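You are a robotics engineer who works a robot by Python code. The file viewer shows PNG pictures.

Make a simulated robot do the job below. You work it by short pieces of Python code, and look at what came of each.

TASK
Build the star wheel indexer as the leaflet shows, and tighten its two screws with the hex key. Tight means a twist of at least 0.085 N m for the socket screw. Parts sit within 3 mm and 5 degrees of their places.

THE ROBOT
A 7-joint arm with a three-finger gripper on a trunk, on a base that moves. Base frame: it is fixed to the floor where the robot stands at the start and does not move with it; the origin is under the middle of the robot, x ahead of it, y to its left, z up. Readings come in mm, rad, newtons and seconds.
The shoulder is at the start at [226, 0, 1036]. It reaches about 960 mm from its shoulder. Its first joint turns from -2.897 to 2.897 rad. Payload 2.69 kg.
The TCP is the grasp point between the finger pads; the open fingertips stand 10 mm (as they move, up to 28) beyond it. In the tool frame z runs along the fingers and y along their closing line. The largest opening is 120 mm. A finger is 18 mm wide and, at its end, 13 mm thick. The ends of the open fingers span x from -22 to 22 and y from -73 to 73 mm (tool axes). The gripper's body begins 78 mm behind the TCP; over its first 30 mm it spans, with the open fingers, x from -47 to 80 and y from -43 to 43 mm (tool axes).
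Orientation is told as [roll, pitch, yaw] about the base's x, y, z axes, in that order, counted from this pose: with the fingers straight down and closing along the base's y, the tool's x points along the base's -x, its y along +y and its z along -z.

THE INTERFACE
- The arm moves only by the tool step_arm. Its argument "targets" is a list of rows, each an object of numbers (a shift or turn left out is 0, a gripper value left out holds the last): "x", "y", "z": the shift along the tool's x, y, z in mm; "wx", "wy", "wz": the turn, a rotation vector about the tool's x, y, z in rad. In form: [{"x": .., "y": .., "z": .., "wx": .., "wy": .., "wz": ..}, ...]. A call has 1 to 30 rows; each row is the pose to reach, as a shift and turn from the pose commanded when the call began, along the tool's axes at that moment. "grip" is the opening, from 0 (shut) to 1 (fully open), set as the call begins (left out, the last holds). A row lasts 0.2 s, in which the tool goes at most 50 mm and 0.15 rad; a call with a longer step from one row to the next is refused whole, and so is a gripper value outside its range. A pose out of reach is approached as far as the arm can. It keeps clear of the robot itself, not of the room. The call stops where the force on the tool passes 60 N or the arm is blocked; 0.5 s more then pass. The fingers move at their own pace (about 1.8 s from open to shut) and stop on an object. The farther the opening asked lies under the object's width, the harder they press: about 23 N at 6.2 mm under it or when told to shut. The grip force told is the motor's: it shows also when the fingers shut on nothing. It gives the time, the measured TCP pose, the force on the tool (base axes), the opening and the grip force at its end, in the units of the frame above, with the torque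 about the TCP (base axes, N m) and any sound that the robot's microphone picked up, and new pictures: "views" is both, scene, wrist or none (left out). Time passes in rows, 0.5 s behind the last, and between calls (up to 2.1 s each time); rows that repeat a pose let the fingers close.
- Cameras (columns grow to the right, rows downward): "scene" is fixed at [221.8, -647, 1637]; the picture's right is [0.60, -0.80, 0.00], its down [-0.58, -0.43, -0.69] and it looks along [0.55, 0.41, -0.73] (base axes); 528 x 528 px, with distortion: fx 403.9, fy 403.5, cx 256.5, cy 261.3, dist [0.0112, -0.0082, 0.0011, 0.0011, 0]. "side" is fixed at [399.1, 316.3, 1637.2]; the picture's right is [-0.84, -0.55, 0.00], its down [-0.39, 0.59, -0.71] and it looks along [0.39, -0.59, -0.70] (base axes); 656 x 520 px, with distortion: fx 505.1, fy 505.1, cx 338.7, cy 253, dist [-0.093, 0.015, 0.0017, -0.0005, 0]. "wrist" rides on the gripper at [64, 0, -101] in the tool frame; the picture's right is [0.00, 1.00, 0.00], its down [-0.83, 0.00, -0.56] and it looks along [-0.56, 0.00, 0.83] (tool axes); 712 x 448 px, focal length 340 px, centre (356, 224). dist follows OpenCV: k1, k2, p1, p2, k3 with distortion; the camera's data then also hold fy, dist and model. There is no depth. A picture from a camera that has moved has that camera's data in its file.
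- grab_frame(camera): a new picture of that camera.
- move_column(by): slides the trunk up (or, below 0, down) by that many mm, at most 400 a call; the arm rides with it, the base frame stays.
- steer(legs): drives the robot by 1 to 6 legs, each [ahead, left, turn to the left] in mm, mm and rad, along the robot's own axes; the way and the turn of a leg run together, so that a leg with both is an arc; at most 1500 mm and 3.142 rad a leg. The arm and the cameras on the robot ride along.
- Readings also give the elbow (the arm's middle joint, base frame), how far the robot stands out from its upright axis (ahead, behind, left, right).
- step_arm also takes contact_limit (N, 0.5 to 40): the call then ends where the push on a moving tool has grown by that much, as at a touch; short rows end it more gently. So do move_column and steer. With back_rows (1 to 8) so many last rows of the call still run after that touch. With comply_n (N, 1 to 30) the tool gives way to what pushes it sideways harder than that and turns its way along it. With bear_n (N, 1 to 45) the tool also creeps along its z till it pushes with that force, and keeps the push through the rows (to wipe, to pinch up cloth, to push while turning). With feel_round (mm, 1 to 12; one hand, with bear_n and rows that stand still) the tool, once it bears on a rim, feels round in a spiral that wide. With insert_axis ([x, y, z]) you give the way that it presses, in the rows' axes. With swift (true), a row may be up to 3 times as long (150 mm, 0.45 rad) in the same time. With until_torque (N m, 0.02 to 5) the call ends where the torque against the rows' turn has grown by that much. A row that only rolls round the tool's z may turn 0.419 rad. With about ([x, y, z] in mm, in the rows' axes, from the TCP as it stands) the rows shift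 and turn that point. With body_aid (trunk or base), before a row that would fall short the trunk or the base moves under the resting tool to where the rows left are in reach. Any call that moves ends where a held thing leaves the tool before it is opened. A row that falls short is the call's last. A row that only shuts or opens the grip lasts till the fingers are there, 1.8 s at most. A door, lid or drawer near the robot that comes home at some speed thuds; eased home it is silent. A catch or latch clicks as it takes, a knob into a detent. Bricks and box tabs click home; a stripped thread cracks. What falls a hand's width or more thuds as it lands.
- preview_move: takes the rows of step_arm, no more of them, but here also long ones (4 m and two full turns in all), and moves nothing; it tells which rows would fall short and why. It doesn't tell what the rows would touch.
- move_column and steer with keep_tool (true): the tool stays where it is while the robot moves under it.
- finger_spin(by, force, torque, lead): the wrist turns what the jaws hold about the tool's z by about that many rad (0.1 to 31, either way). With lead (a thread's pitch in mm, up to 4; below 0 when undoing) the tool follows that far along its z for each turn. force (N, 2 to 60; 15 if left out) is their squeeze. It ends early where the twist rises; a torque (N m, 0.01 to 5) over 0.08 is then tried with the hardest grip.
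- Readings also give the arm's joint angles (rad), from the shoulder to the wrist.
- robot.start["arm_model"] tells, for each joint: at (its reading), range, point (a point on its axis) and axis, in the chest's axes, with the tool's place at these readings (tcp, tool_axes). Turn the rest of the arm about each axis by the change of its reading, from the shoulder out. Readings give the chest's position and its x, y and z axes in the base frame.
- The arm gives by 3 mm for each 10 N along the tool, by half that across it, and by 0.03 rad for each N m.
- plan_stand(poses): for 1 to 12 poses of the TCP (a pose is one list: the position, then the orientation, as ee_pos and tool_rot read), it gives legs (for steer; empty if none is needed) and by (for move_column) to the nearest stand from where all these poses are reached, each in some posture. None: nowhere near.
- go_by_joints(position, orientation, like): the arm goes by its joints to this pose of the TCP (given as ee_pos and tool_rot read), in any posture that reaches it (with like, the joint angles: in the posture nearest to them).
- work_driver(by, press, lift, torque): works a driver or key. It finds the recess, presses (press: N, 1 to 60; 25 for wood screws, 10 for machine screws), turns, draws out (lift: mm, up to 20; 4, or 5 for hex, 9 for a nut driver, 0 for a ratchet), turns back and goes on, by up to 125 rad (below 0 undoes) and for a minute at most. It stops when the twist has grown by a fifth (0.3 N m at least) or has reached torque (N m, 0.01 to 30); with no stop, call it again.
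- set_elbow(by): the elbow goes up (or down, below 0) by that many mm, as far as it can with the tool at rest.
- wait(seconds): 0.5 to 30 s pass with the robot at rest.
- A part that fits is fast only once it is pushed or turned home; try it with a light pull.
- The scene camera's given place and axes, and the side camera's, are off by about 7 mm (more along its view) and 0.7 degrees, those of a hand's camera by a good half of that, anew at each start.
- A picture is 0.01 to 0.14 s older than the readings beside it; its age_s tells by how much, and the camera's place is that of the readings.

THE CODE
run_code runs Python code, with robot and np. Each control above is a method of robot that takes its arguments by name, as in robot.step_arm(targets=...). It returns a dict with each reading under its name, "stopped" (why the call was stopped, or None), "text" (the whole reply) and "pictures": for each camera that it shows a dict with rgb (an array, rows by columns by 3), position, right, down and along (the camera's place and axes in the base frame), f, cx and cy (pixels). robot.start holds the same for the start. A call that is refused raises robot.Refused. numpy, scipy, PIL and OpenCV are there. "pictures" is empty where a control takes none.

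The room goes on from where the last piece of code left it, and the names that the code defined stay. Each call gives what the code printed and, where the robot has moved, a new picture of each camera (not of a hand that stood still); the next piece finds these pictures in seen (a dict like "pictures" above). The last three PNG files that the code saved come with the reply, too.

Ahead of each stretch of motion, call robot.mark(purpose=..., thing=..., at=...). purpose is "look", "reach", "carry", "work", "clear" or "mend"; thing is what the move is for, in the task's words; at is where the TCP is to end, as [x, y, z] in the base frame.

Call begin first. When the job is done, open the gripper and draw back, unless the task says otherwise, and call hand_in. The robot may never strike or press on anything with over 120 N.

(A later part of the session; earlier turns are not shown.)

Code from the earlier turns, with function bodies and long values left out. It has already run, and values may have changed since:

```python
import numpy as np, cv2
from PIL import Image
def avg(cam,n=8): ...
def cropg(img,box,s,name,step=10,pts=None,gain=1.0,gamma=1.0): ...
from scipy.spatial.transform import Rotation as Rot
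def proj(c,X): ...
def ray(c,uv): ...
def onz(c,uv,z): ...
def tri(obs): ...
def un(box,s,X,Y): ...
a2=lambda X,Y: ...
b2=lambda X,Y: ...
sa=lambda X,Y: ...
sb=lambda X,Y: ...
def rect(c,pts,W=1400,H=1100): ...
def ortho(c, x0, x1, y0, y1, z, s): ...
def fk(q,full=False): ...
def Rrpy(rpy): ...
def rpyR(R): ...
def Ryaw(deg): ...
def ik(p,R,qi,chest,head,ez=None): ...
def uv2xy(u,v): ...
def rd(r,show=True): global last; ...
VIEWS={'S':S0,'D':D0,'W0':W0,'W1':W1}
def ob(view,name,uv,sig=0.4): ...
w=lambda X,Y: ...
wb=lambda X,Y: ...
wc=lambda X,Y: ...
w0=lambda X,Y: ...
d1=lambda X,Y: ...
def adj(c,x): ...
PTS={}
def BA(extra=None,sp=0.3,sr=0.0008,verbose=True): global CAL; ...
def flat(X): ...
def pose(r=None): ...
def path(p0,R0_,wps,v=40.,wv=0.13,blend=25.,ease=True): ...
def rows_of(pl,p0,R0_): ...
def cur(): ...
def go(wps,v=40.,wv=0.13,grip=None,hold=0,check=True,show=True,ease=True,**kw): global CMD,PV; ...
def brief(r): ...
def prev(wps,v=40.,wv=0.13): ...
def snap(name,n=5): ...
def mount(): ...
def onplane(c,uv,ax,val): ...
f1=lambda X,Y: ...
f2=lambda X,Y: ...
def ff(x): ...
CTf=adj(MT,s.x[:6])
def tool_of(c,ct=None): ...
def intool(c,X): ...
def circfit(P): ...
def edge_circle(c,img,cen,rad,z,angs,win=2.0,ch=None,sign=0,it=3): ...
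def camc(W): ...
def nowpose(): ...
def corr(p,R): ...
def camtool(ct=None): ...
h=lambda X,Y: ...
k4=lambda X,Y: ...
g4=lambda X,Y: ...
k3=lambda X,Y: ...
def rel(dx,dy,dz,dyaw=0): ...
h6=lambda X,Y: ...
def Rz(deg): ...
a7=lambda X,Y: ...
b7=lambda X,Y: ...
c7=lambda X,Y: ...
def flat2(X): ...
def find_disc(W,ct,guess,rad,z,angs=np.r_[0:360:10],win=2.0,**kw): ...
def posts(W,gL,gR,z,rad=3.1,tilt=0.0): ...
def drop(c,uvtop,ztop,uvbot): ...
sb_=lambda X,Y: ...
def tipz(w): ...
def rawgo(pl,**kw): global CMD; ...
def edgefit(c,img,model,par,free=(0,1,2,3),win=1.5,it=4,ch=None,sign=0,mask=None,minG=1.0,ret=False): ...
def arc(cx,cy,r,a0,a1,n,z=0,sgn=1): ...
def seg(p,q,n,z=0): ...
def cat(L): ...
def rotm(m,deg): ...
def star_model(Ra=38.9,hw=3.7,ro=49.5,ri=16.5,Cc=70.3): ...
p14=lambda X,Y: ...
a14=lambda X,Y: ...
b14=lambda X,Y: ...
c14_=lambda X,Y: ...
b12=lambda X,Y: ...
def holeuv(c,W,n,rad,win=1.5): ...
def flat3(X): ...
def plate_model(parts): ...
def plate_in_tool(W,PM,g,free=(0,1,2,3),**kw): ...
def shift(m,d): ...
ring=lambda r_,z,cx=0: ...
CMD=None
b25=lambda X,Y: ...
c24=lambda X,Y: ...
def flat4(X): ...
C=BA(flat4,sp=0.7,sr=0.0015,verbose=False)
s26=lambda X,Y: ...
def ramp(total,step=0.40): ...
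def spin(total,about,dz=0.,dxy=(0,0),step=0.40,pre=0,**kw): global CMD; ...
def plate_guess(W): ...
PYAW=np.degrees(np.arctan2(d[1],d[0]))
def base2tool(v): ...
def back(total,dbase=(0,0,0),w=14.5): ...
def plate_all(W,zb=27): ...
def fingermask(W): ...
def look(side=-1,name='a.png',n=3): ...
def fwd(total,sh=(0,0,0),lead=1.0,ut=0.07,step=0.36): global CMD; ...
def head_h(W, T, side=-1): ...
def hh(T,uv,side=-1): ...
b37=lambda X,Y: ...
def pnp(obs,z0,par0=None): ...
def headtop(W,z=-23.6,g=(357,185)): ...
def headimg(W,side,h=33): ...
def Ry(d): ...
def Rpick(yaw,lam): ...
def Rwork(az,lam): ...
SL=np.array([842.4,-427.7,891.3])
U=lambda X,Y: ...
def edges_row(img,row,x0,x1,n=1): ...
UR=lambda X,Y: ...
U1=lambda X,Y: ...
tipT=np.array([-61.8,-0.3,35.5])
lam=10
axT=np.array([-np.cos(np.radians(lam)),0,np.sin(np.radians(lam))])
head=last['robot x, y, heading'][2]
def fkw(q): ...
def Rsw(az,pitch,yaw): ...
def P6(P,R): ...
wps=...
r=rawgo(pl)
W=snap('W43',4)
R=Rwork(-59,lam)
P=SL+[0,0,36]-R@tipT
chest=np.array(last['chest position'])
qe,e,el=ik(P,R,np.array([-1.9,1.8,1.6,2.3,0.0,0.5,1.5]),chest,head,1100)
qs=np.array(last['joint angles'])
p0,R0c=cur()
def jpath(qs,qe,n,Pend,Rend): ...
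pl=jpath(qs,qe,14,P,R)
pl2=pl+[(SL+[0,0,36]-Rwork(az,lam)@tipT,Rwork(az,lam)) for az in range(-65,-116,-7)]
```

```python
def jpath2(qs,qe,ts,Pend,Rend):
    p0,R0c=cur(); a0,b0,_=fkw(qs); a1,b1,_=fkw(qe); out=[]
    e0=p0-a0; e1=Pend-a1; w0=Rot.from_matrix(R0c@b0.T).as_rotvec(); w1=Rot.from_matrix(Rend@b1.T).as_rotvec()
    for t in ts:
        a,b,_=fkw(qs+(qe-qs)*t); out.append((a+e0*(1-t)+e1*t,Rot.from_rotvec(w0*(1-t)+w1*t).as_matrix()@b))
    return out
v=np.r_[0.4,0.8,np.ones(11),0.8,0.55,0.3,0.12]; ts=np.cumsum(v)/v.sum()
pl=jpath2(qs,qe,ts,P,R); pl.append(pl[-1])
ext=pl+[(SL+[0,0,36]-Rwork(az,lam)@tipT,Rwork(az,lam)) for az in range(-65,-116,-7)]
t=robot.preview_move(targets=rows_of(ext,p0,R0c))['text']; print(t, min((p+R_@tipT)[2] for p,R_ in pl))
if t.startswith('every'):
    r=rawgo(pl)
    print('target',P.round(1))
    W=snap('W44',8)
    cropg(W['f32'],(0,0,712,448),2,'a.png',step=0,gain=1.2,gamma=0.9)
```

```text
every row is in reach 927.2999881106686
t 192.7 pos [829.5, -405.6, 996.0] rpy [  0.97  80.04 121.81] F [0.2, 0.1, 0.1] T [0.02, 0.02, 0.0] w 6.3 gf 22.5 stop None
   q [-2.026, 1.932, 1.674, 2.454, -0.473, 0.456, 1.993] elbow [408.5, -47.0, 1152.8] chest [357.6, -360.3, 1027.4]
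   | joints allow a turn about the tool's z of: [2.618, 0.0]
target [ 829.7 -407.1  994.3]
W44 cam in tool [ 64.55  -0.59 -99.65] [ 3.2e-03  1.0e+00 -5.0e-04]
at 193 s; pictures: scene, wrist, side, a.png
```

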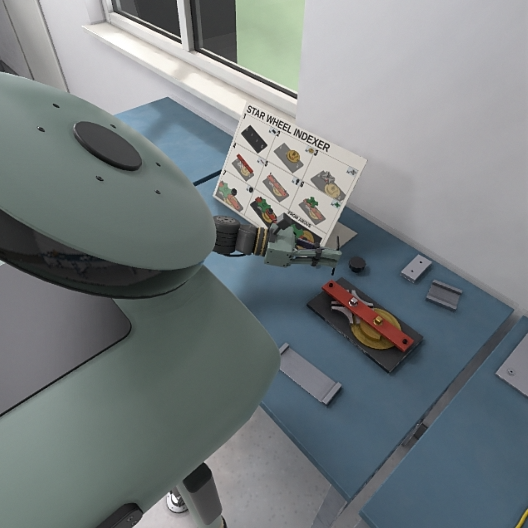

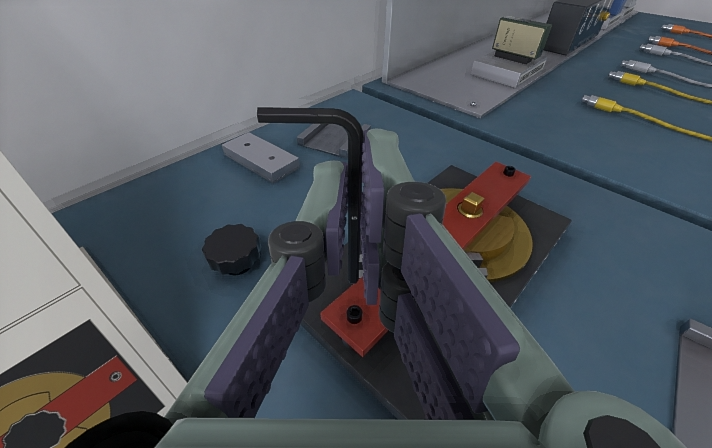

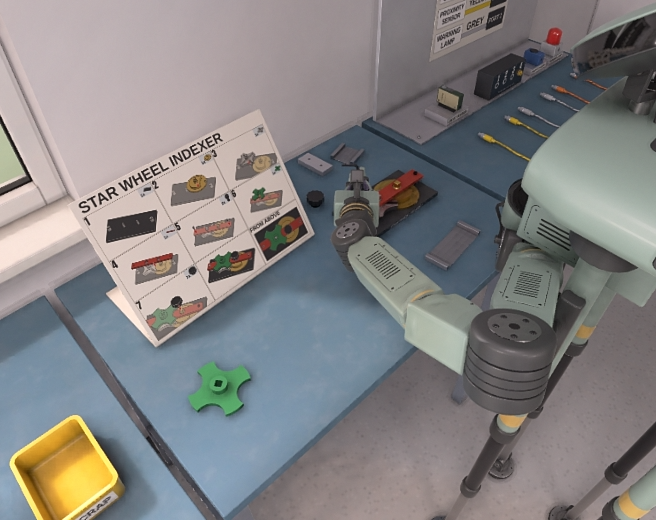

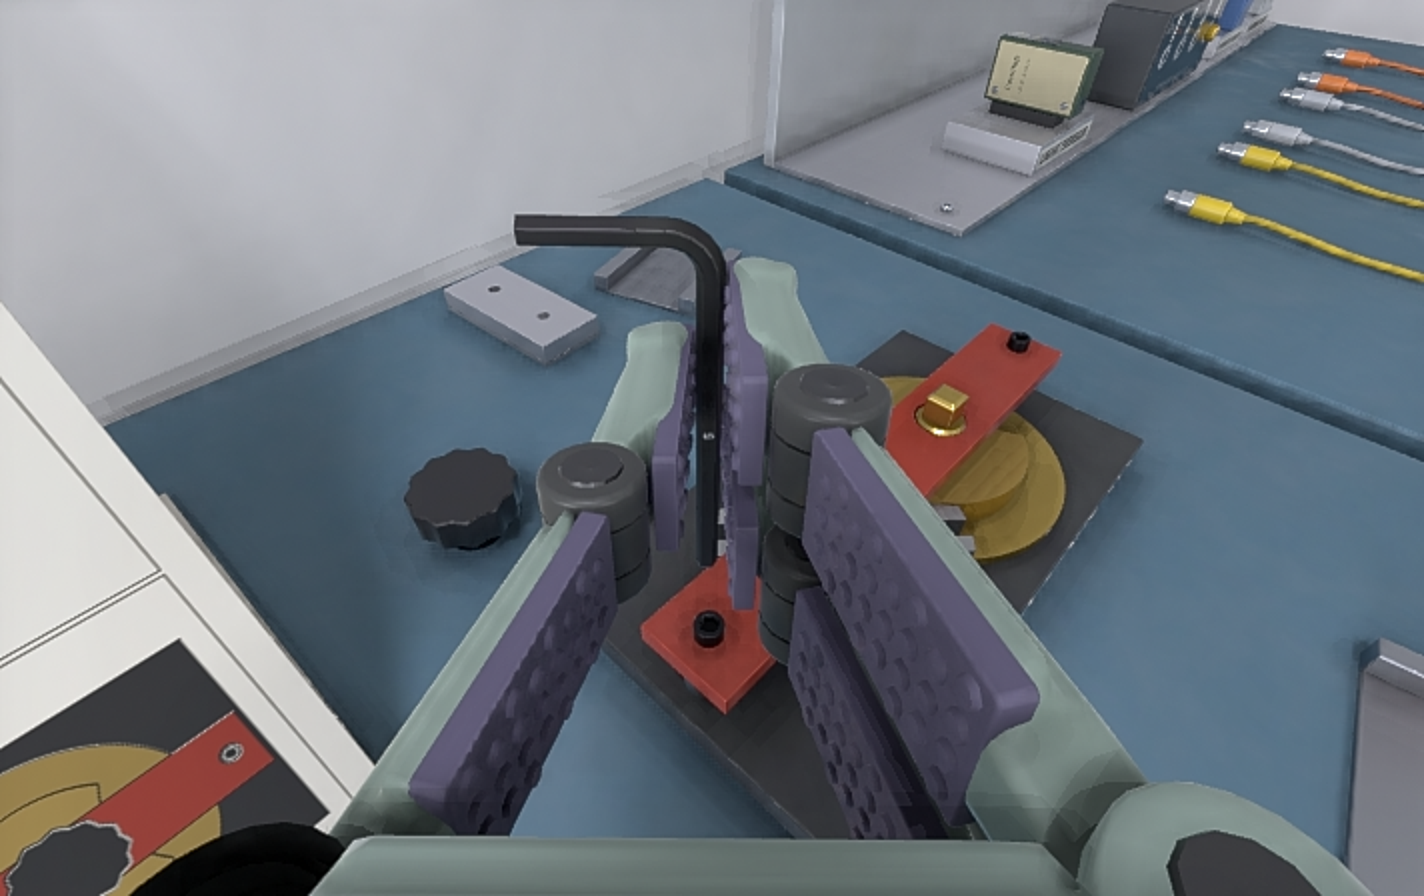

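```python
W=VIEWS['W44']; c=camc(W); pt,Rt=tool_of(c); print(pt.round(2),'tip',(pt+Rt@tipT).round(2),'axis',(Rt@axT).round(4))
def Pl(X,par): return Rot.from_euler('zxy',np.radians(par[3:6])).as_matrix()@np.array(X,float)+par[:3]
par0=np.array([820,-530.5,861.8,PYAW,0,0])
for nm,uv,z in [('bL1',(641,629),888.8),('bL2',(725,704),888.8),('bR1',(993,324),888.8),('bR2',(1062,351),888.8),('pR1',(903,331),861.8),('pR2',(1143,441),861.8)]:
    X=onz(c,un((0,0,712,448),2,*uv),z); print(nm,X.round(1),(Rz(PYAW).T@(X-par0[:3])).round(1))
cropg(W['f32'],(315,265,395,365),10,'a.png',step=5,gain=1.5,gamma=0.7,pts=list(proj(c,[Pl((-105.1,0,33),par0),pt+Rt@tipT])))
S,_=avg('scene',8); cS=dict(C['S']); 
cropg(S['f32'],(305,240,355,305),14,'b.png',step=5,gain=1.3,gamma=0.8,pts=list(proj(cS,[Pl((-105.1,0,33),par0),pt+Rt@tipT,pt+Rt@(tipT-axT*90)])))
```

```text
[ 829.63 -406.81  995.88] tip [ 842.4  -427.62  928.92] axis [ 0.0013 -0.0024 -1.    ]
bL1 [ 861.5 -419.4  888.8] [-117.4   16.8   27. ]
bL2 [ 826.9 -412.1  888.8] [-117.1  -18.5   27. ]
bR1 [ 812.5 -649.5  888.8] [117.9  18.1  27. ]
bR2 [ 778.8 -643.7  888.8] [119.4 -16.1  27. ]
pR1 [ 857.6 -661.6  861.8] [120.   64.7   0. ]
pR2 [ 731.6 -633.8  861.8] [119.8 -64.4   0. ]
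at 193 s; pictures: a.png, b.png
```

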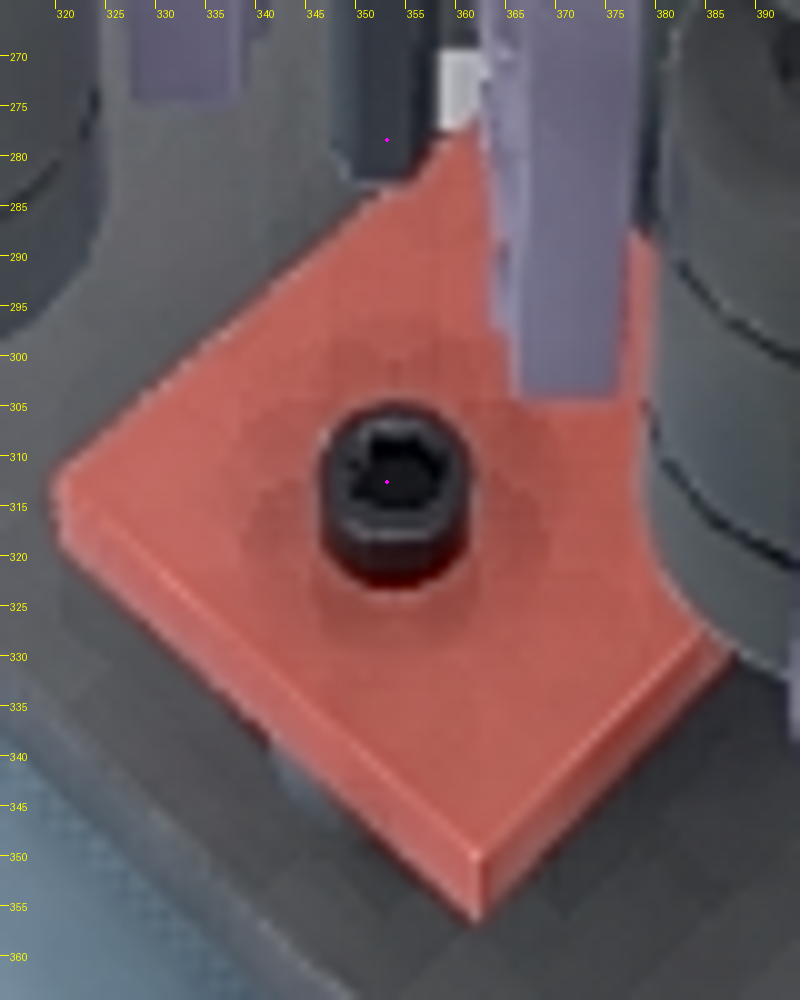

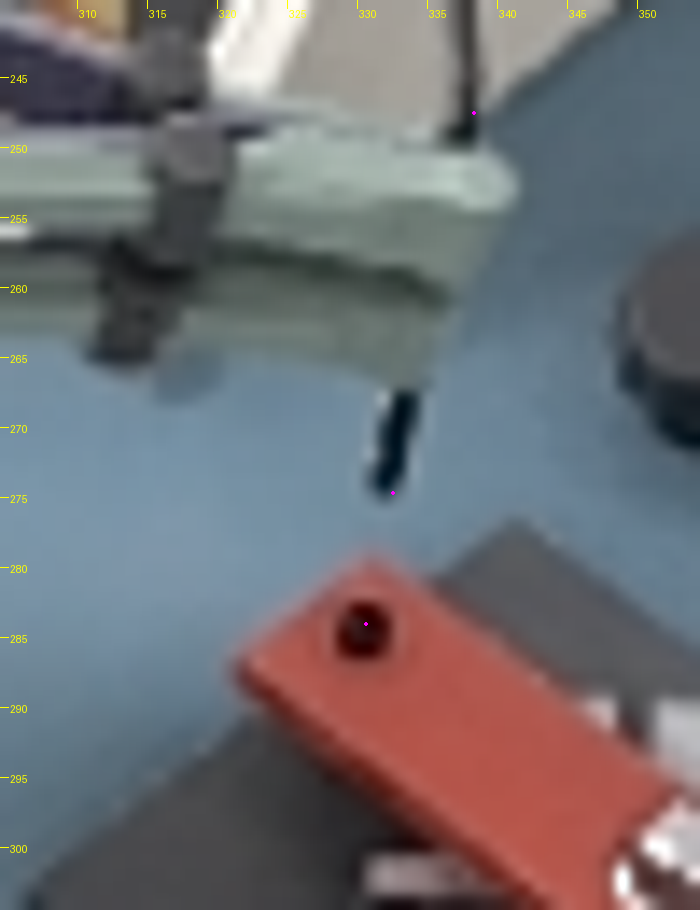

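```python
HEAD=cat([arc(0,0,4.8,0,330,24,z=0)])
def platefit(W,guess=None):
    c=camc(W); m=fingermask(W)
    k=proj(CTf,[tipT,tipT-axT*92,tipT-axT*92+[0,-34,0]]).astype(np.int32); cv2.polylines(m,[k],False,1,16)
    full=cat([seg((-120.1,62),(-120.1,-62),16),seg((120.1,-62),(120.1,62),16),seg((-117,64.6),(117,64.6),30),seg((117,-64.6),(-117,-64.6),30),seg((-114,-18.1),(114,-18.1),40,z=27),seg((114,18.1),(-114,18.1),40,z=27)])
    o=edgefit(c,W['f32'],full,par0 if guess is None else guess,free=(0,1,2,3),win=2.0,it=4,mask=m,minG=4)
    o=edgefit(c,W['f32'],full,o[0],free=(0,1,2,3),win=1.0,it=3,mask=m,minG=4)
    return o
o=platefit(W); print(o[0].round(2),o[1],o[2]); par=o[0]
zt=par[2]+33
Hc=onz(c,(354.1,311.7),zt); print('head',Hc.round(2),'model',Pl((-105.1,0,33),par).round(2),'tip',(pt+Rt@tipT).round(2))
tipT=np.array([-61.6,-0.3,35.1])
d=Hc+[0,0,4.5]-(pt+Rt@tipT); print('move',d.round(2))
p,R=cur()
robot.mark(purpose='carry',thing='hex key',at=[float(a) for a in p+d-[0,0,8]])
r=go([(p+d,R)],v=9,hold=1)
W=snap('W45',8); c=camc(W); pt,Rt=tool_of(c); o=platefit(W); par=o[0]; print(par.round(2),o[1],o[2])
tip=pt+Rt@tipT; Hm=Pl((-105.1,0,33),par); print('tip',tip.round(2),'head model',Hm.round(2),'axis',(Rt@axT).round(4))
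cropg(W['f32'],(330,262,380,312),18,'a.png',step=5,gain=1.8,gamma=0.7,pts=list(proj(c,[Hm,tip,np.r_[tip[:2],Hm[2]]])))
```

```text
[ 820.09 -531.01  862.26 -102.23    0.      0.  ] 0.2073059095150493 51
head [ 842.19 -428.45  895.26] model [ 842.36 -428.29  895.26] tip [ 842.4  -427.62  928.92]
move [ -0.03  -1.15 -29.43]
t 194.1 pos [829.8, -407.3, 964.7] rpy [  0.97  80.04 121.81] F [-1.1, -0.6, -0.3] T [0.03, -0.02, 0.03] w 6.3 gf 21.7 stop None
   q [-1.993, 1.866, 1.761, 2.454, -0.417, 0.421, 2.039] elbow [417.6, -36.4, 1124.5] chest [357.7, -360.2, 1027.4]
   | joints allow a turn about the tool's z of: [2.443, -0.349]
W45 cam in tool [ 64.12  -0.33 -99.73] [0.0042 1.     0.0012]
[ 819.94 -531.66  861.9  -101.96    0.      0.  ] 0.15551096440939036 70
tip [ 842.37 -429.08  897.6 ] head model [ 841.71 -428.83  894.9 ] axis [ 0.0011 -0.0036 -1.    ]
at 194 s; pictures: scene, wrist, side, a.png
```

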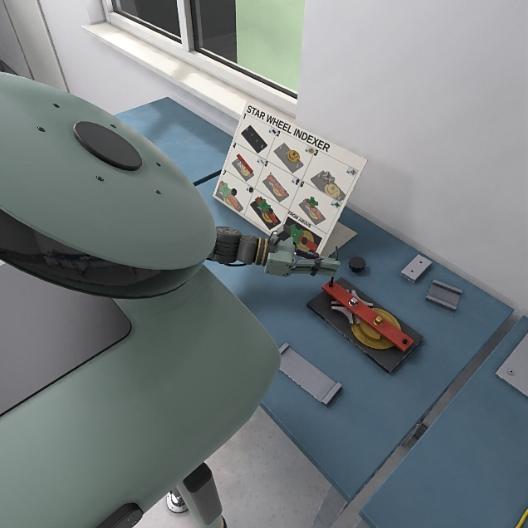

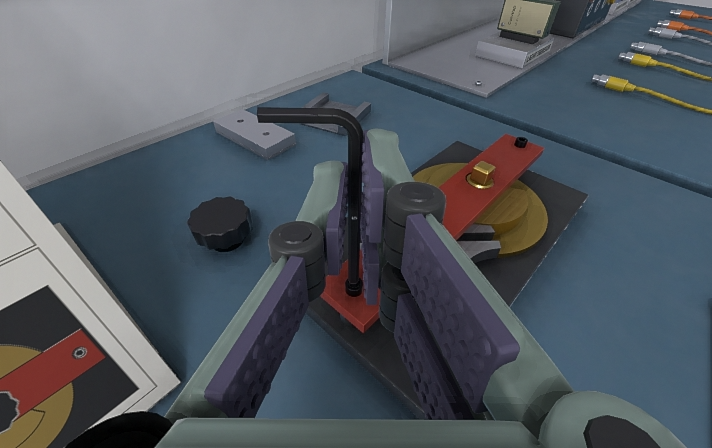

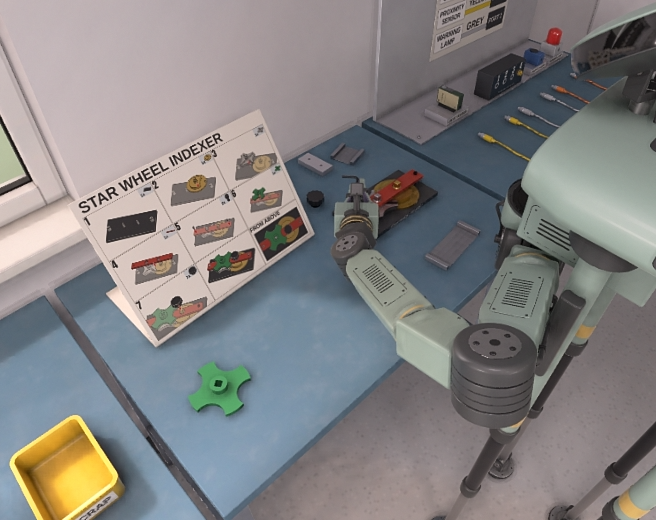

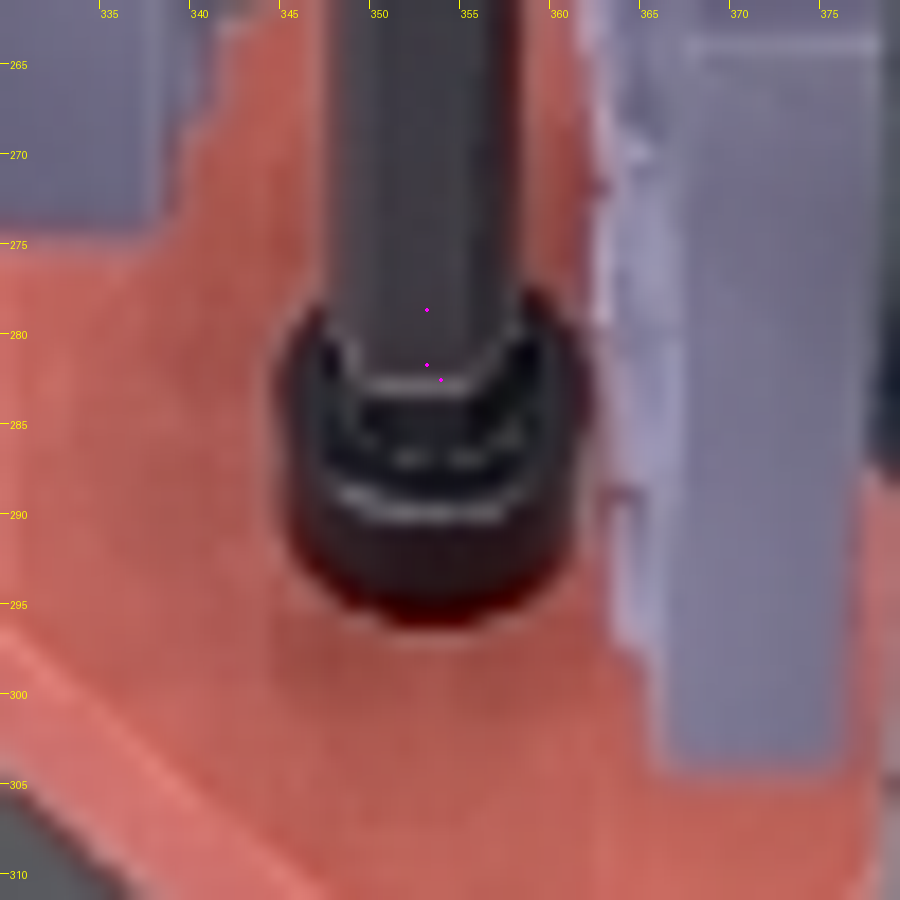

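```python
S2,_=avg('scene',16); S1=S
cropg(S2['f32'],(318,262,344,296),26,'b.png',step=5,gain=1.3,gamma=0.8,pts=list(proj(cS,[Hm,tip,tip+[0,0,10],tip+[0,0,20]])))
# centre of the key shank per row vs prediction
def keyrow(img,row,x0,x1):
    v=img[row,x0:x1].sum(1); bg=np.interp(np.arange(x0,x1),[x0,x1-1],[v[0],v[-1]]); w=np.clip((bg-v)/bg,0,None); w[w<0.1]=0
    return (w*np.arange(x0,x1)).sum()/w.sum()
line=proj(cS,[tip+[0,0,h] for h in (0,40)])
for row in range(274,279):
    xp=np.interp(row,line[::-1,1],line[::-1,0]); x=int(round(xp)); print(row,round(xp,2),round(keyrow(S2['f32'],row,x-3,x+4),2))
# screw centroid from the earlier picture
sub=S1['f32'][280:290,326:336,0]; w=np.clip(np.median(sub[[0,-1]])-sub-15,0,None); yy,xx=np.mgrid[280:290,326:336]
print('screw centroid',(w*xx).sum()/w.sum(),(w*yy).sum()/w.sum(),'pred mid-height',proj(cS,Hm-[0,0,3]))
f=np.array([np.cos(np.radians(-59)),np.sin(np.radians(-59)),0]); print('1mm fwd',proj(cS,tip+f)-proj(cS,tip))
```

```text
274 333.36 334.0
275 333.14 333.49
276 332.92 333.0
277 332.7 332.14
278 332.48 332.0
screw centroid 330.4924406047516 284.0658747300216 pred mid-height [[330.71903484 285.20075939]]
1mm fwd [[0.41725881 0.03093855]]
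at 194 s; pictures: b.png
```

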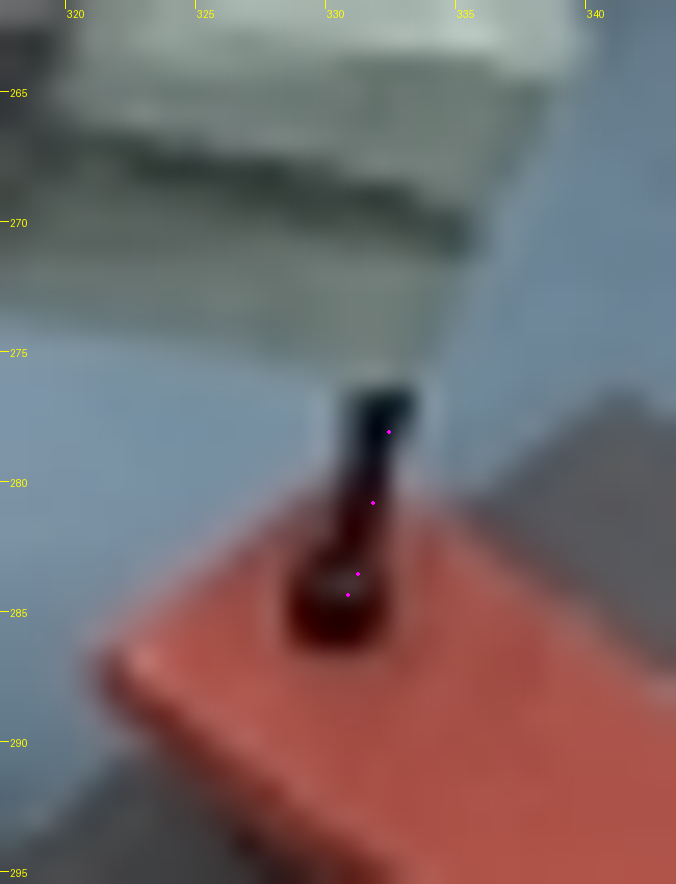

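```python
def rep(name,side=-1,box=(330,262,380,312)):
    global W,c,pt,Rt,par,tip,Hm
    W=snap(name,8); c=camc(W); pt,Rt=tool_of(c); o=platefit(W); par=o[0]; print(par.round(2),round(o[1],2),o[2])
    tip=pt+Rt@tipT; Hm=Pl((side*105.1,0,33),par); print('tip',tip.round(2),'head model',Hm.round(2),'diff',(tip-Hm).round(2),'axis',(Rt@axT).round(4),'az',np.degrees(np.arctan2(Rt[1,2],Rt[0,2])).round(1))
    a=cropg(W['f32'],box,16,'a.png',step=5,gain=1.8,gamma=0.7,pts=list(proj(c,[Hm,tip])))
    b=cropg(W['f32'],(246,60,466,320),800/260,'a.png',step=10,gain=1.3,gamma=0.9)
    im=Image.new('RGB',(a.width+b.width,max(a.height,b.height))); im.paste(a,(0,0)); im.paste(b,(a.width,0)); im.save('a.png')
p,R=cur()
robot.mark(purpose='work',thing='left screw',at=[float(a) for a in p-[0,0,7]])
pl=[(p-0.5*f*min(1,k/2)-np.array([0,0,1.2*k]),R) for k in range(1,9)]
r=rawgo(pl,contact_limit=5)
rep('W46')
```

```text
t 196.3 pos [830.4, -407.4, 957.9] rpy [  1.26  80.1  121.98] F [0.4, -0.9, 0.3] T [-0.03, -0.01, -0.01] w 6.3 gf 22.6 stop stopped in row 8: the force on the tool changed by as much as was asked; the commanded pose now lies on the row's line, as far along as the tool got
   q [-1.988, 1.854, 1.777, 2.452, -0.403, 0.415, 2.046] elbow [418.5, -34.9, 1122.5] chest [357.6, -360.2, 1027.4]
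   | joints allow a turn about the tool's z of: [2.443, -0.524]
   | stopped in row 8: the force on the tool changed by as much as was asked; the commanded pose now lies on the row's line, as far along as the tool got
W46 cam in tool [  65.65   -0.38 -100.8 ] [0.0047 1.     0.0023]
[ 820.21 -530.35  862.65 -102.04    0.      0.  ] 0.17 73
tip [ 842.56 -428.41  892.4 ] head model [ 842.13 -427.56  895.65] diff [ 0.43 -0.85 -3.25] axis [ 2.0e-04 -4.2e-03 -1.0e+00] az -59.1
at 196 s; pictures: scene, wrist, side, a.png
```

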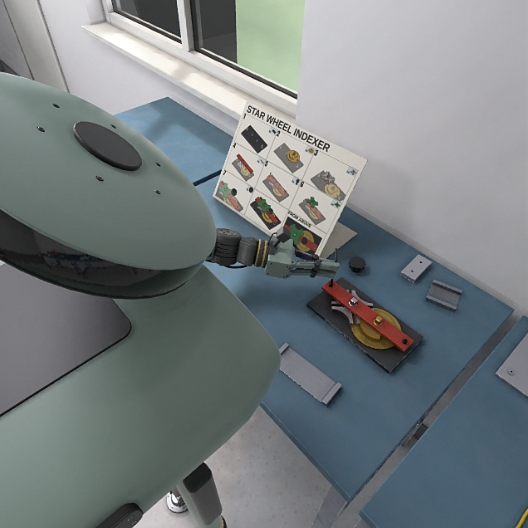

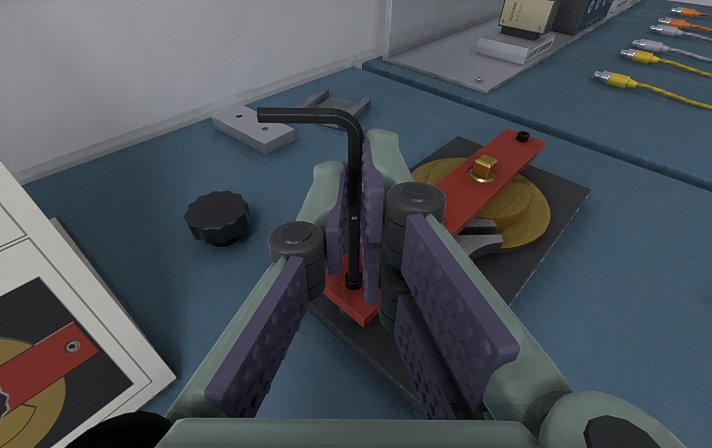

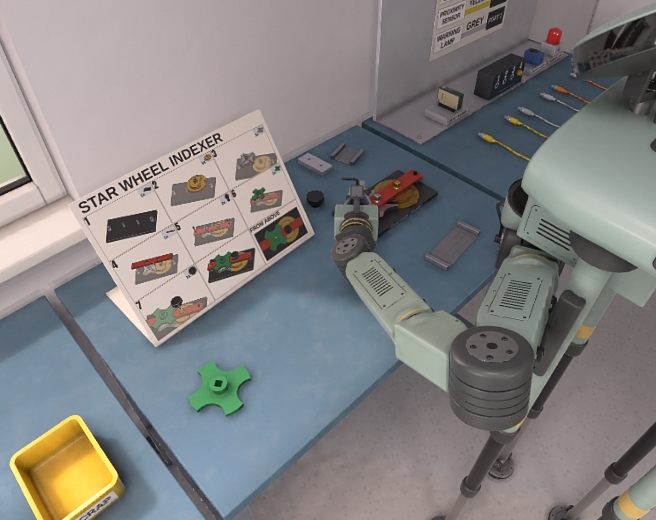

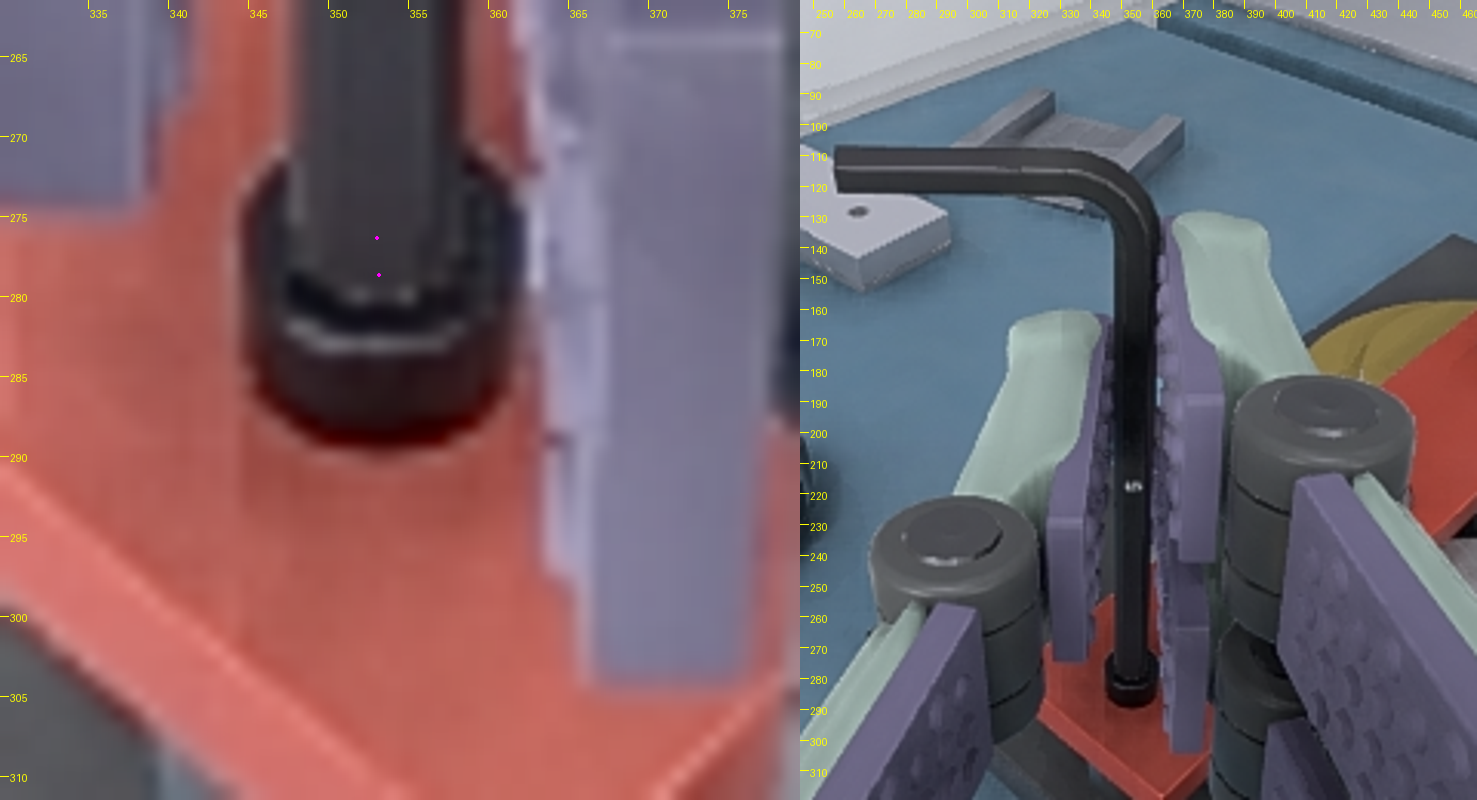

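```python
tipT=np.array([-60.9,-0.3,34.4])
def axtorque(r=None):
    r=r or last; p,R=pose(r); F=np.array(r.get('mean force',r['force']),float); T=np.array(r['ft_torque'],float)
    return (T+np.cross(-(R@tipT)*1e-3,F))[2]
def orbit(deg,step=3.0,hold=0,dz=0.,**kw):
    global CMD
    p,R=cur(); dn=R.T@np.array([0,0,-1.]); n=int(np.ceil(deg/step))
    v=np.r_[0.5,np.ones(n-1),0.5] if n>1 else np.ones(1); s=np.r_[np.cumsum(v)/v.sum(),np.ones(hold)]
    rows=[]
    for i,k in enumerate(s):
        w=dn*np.radians(deg)*k; d=dn*dz*min(1,(i+1)/2)
        rows.append(dict(x=float(d[0]),y=float(d[1]),z=float(d[2]),wx=float(w[0]),wy=float(w[1]),wz=float(w[2])))
    if 'bear_n' in kw: kw['insert_axis']=[float(a) for a in dn]
    r=rd(robot.step_arm(targets=rows,about=[float(a) for a in tipT],**kw),False); CMD=None; brief(r); print('axis torque',round(axtorque(r),3)); return r
print('before',axtorque())
p,R=cur(); Rn=Rz(-45)@R
robot.mark(purpose='work',thing='left screw',at=[float(a) for a in p+R@tipT-Rn@tipT])
r=orbit(32,step=2.5,hold=0,bear_n=4,until_torque=0.16)
rep('W47')
```

```text
before -0.007227959972090355
t 199.4 pos [842.6, -405.2, 959.1] rpy [ 1.32 80.1  90.3 ] F [-1.7, -1.7, 3.5] T [-0.15, 0.11, -0.04] w 6.0 gf 22.1 stop None
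   q [-1.649, 1.892, 1.864, 2.016, -0.199, 1.068, 1.923] elbow [535.3, -47.8, 1128.4] chest [358.3, -361.1, 1027.2]
   | joints allow a turn about the tool's z of: [2.269, -0.349]
axis torque -0.001
W47 cam in tool [  64.04   -0.14 -100.73] [ 0.0034  1.     -0.0012]
[ 819.5  -531.26  862.83 -102.11    0.      0.  ] 0.21 43
tip [ 841.33 -428.7   892.83] head model [ 841.55 -428.5   895.83] diff [-0.22 -0.2  -3.  ] axis [-0.0016 -0.0038 -1.    ] az -91.0
at 199 s; pictures: scene, wrist, side, a.png
```

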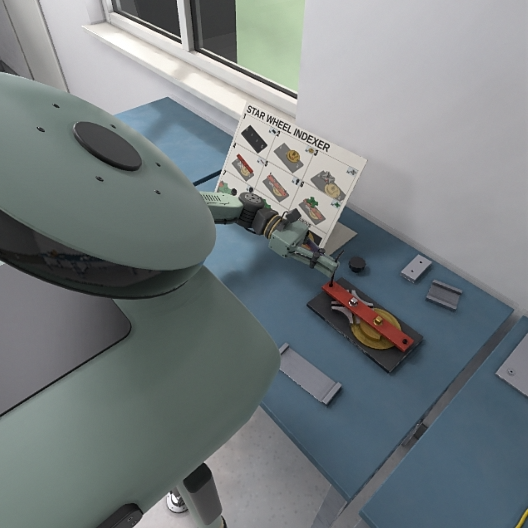

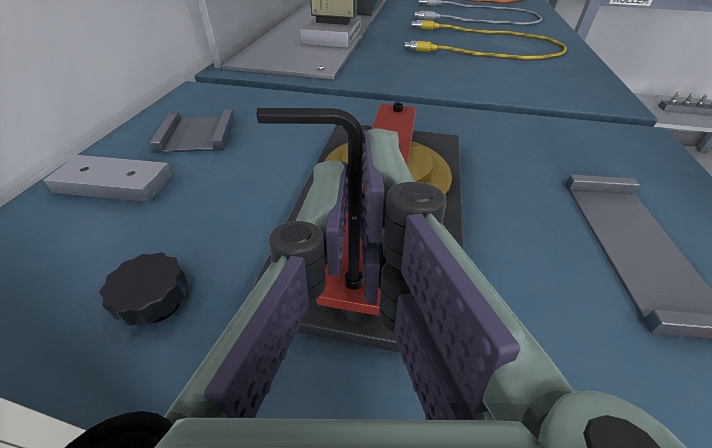

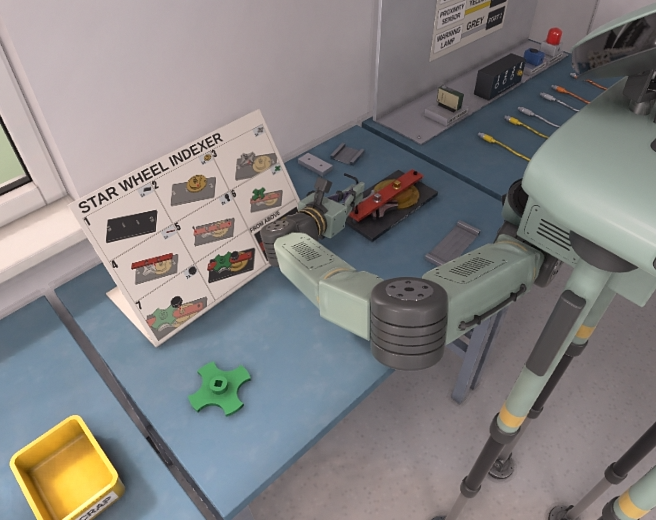

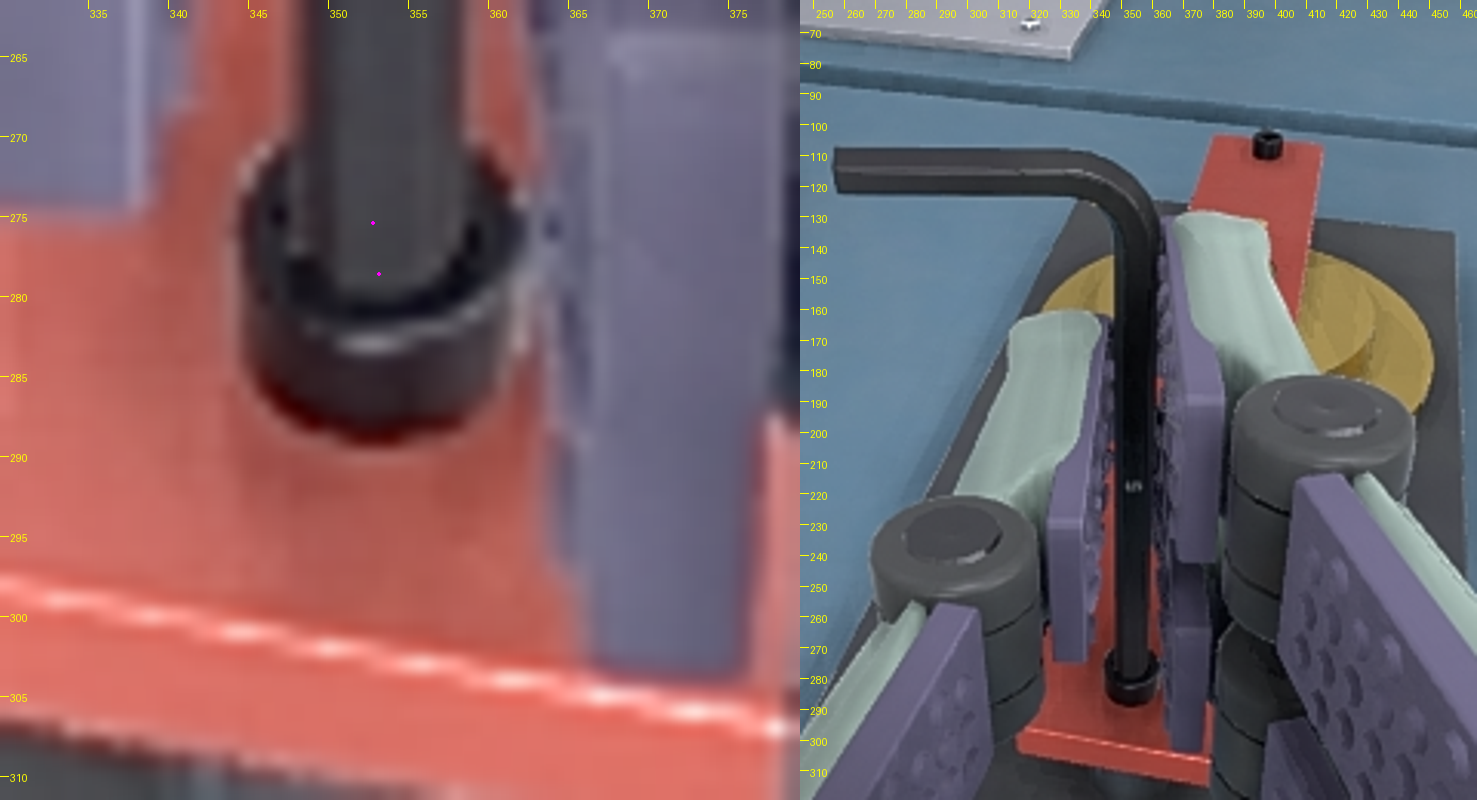

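```python
g=robot.grab_frame(camera='wrist'); print([k for k in g if k!='pictures']); print(g['text'])
print({k:np.round(v,0).tolist() for k,v in PTS.items() if k.lower().startswith(('l','leaf'))})
S,_=avg('scene',4); D,_=avg('side',4)
cropg(S['f32'],(190,150,370,330),5,'a.png',step=10)
cropg(D['f32'],(220,150,420,330),5,'b.png',step=10)
```

```text
['stopped', 'text', 'taken']
taken
{}
at 199 s; pictures: a.png, b.png
```

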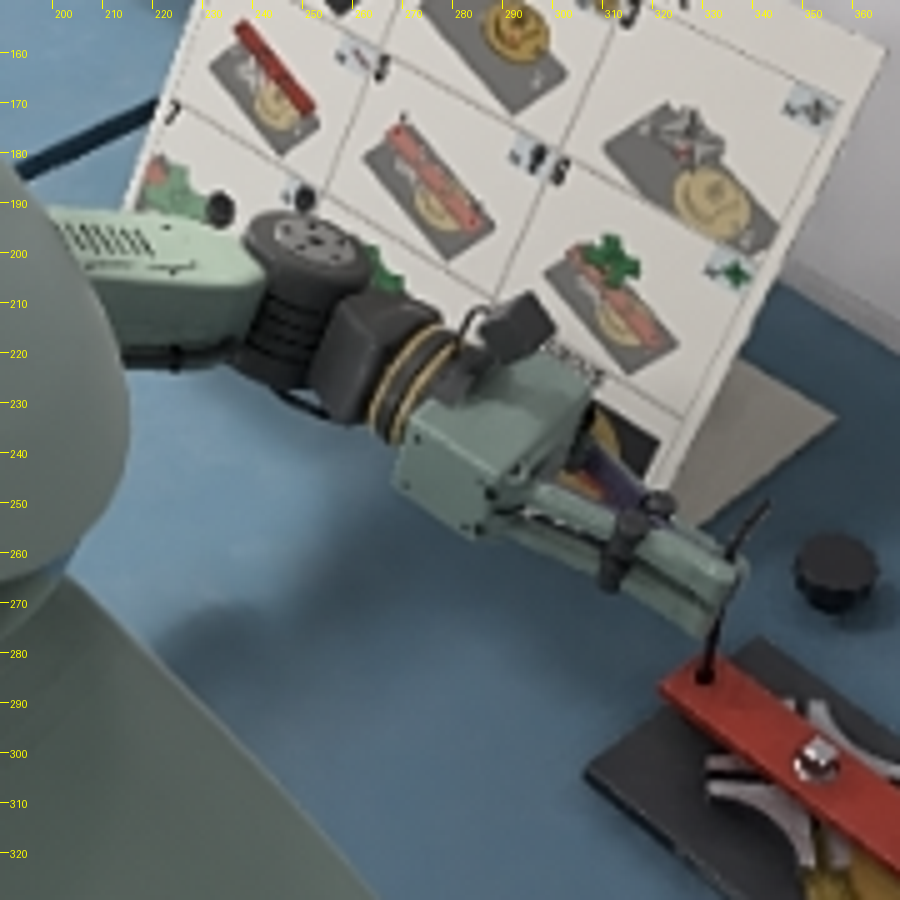

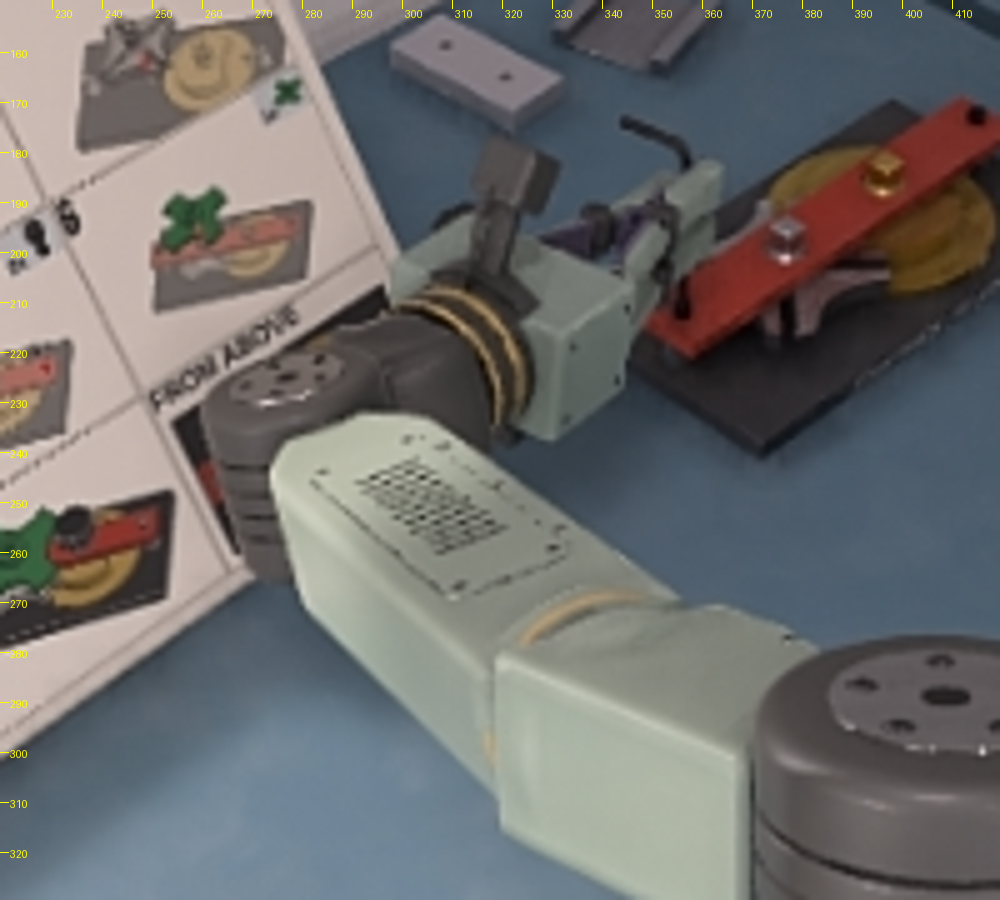

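```python
cD=dict(C['D'])
LF={}
for k,a,b in [('TL',(247,101),(68,205)),('TR',(366.5,159.8),(260,109)),('BR',(316,265.5),(315,234)),('BL',(213,196),(156,346))]:
    X,e=tri([(cS,np.array(a,float)),(cD,np.array(b,float))]); LF[k]=X; print(k,X.round(0),e)
A=np.array(list(LF.values())); cen=A.mean(0); nL=np.linalg.svd(A-cen)[2][2]; nL*=-np.sign(nL[0]); print(nL.round(3),((A-cen)@nL).round(1))
for k,a,b in [('rearbot',(268.5,246),(330,237.5)),('frontbot',(284,257),(345,228)),('fronttop',(289,244),(346,206)),('reartop',(272,230),(330,216)),('wristcap',(252.5,197),(277,224.5))]:
    X,e=tri([(cS,np.array(a,float)),(cD,np.array(b,float))]); print(k,(Rt.T@(X-pt)).round(0),e)
body=np.array([[x,-62,z] for x in(-32,32) for z in(-75,-128)]); 
wr=np.array([[-60,-40*np.cos(t),-235+40*np.sin(t)] for t in np.linspace(-1.5,1.5,7)])
for az in (-91,-100,-105,-108,-110,-113):
    R=Rwork(az,lam); P=SL-R@tipT
    print(az,(((R@body.T).T+P-cen)@nL).round(0),(((R@wr.T).T+P-cen)@nL).min().round(0))
```

```text
TL [1126.   39. 1113.] [array([-0.2,  0.4]), array([-0.4, -0.6])]
TR [1049. -374. 1115.] [array([-0.2,  0.3]), array([-0.2, -0.3])]
BR [ 907. -352.  852.] [array([-0.8,  1.1]), array([-0.9, -1.3])]
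BL [977.  65. 852.] [array([-0.1,  0.1]), array([-0.1, -0.2])]
[-0.858  0.153  0.49 ] [-1.8  1.8 -1.8  1.8]
rearbot [ -24.   39. -135.] [array([-0.2,  0.3]), array([-0.3, -0.4])]
frontbot [-23.  42. -87.] [array([-0.5,  0.7]), array([-0.6, -0.9])]
fronttop [ 26.  39. -86.] [array([-0.1,  0.2]), array([-0.2, -0.2])]
reartop [  28.   36. -139.] [array([-0.4,  0.6]), array([-0.5, -0.8])]
wristcap [  35.  -13. -236.] [array([-0.1,  0.2]), array([-0.2, -0.3])]
-91 [46. 57. 75. 87.] 87.0
-100 [31. 36. 62. 67.] 51.0
-105 [23. 24. 55. 56.] 31.0
-108 [19. 17. 51. 50.] 19.0
-110 [16. 13. 49. 46.] 11.0
-113 [12.  7. 45. 40.] -1.0
at 199 s; pictures: none, as the robot has not moved
```

```python
r=orbit(19,step=2.0,hold=1,bear_n=4,until_torque=0.16)
rep('W48')
```

```text
t 202.0 pos [849.4, -405.8, 959.3] rpy [ 0.8  80.04 70.82] F [-2.0, -1.1, 3.0] T [-0.11, 0.13, -0.04] w 6.0 gf 21.9 stop None
   q [-1.431, 1.84, 1.876, 1.763, -0.094, 1.405, 1.89] elbow [608.7, -63.5, 1112.4] chest [358.2, -361.0, 1027.2]
   | joints allow a turn about the tool's z of: [2.094, -0.873]
axis torque -0.005
W48 cam in tool [  63.88    0.23 -101.08] [ 0.0042  1.     -0.0012]
[ 817.5  -530.07  862.84 -101.89    0.      0.  ] 0.17 37
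tip [ 840.43 -426.9   892.77] head model [ 839.16 -427.22  895.84] diff [ 1.26  0.33 -3.07] axis [-0.0012 -0.0012 -1.    ] az -110.0
at 202 s; pictures: scene, wrist, side, a.png
```

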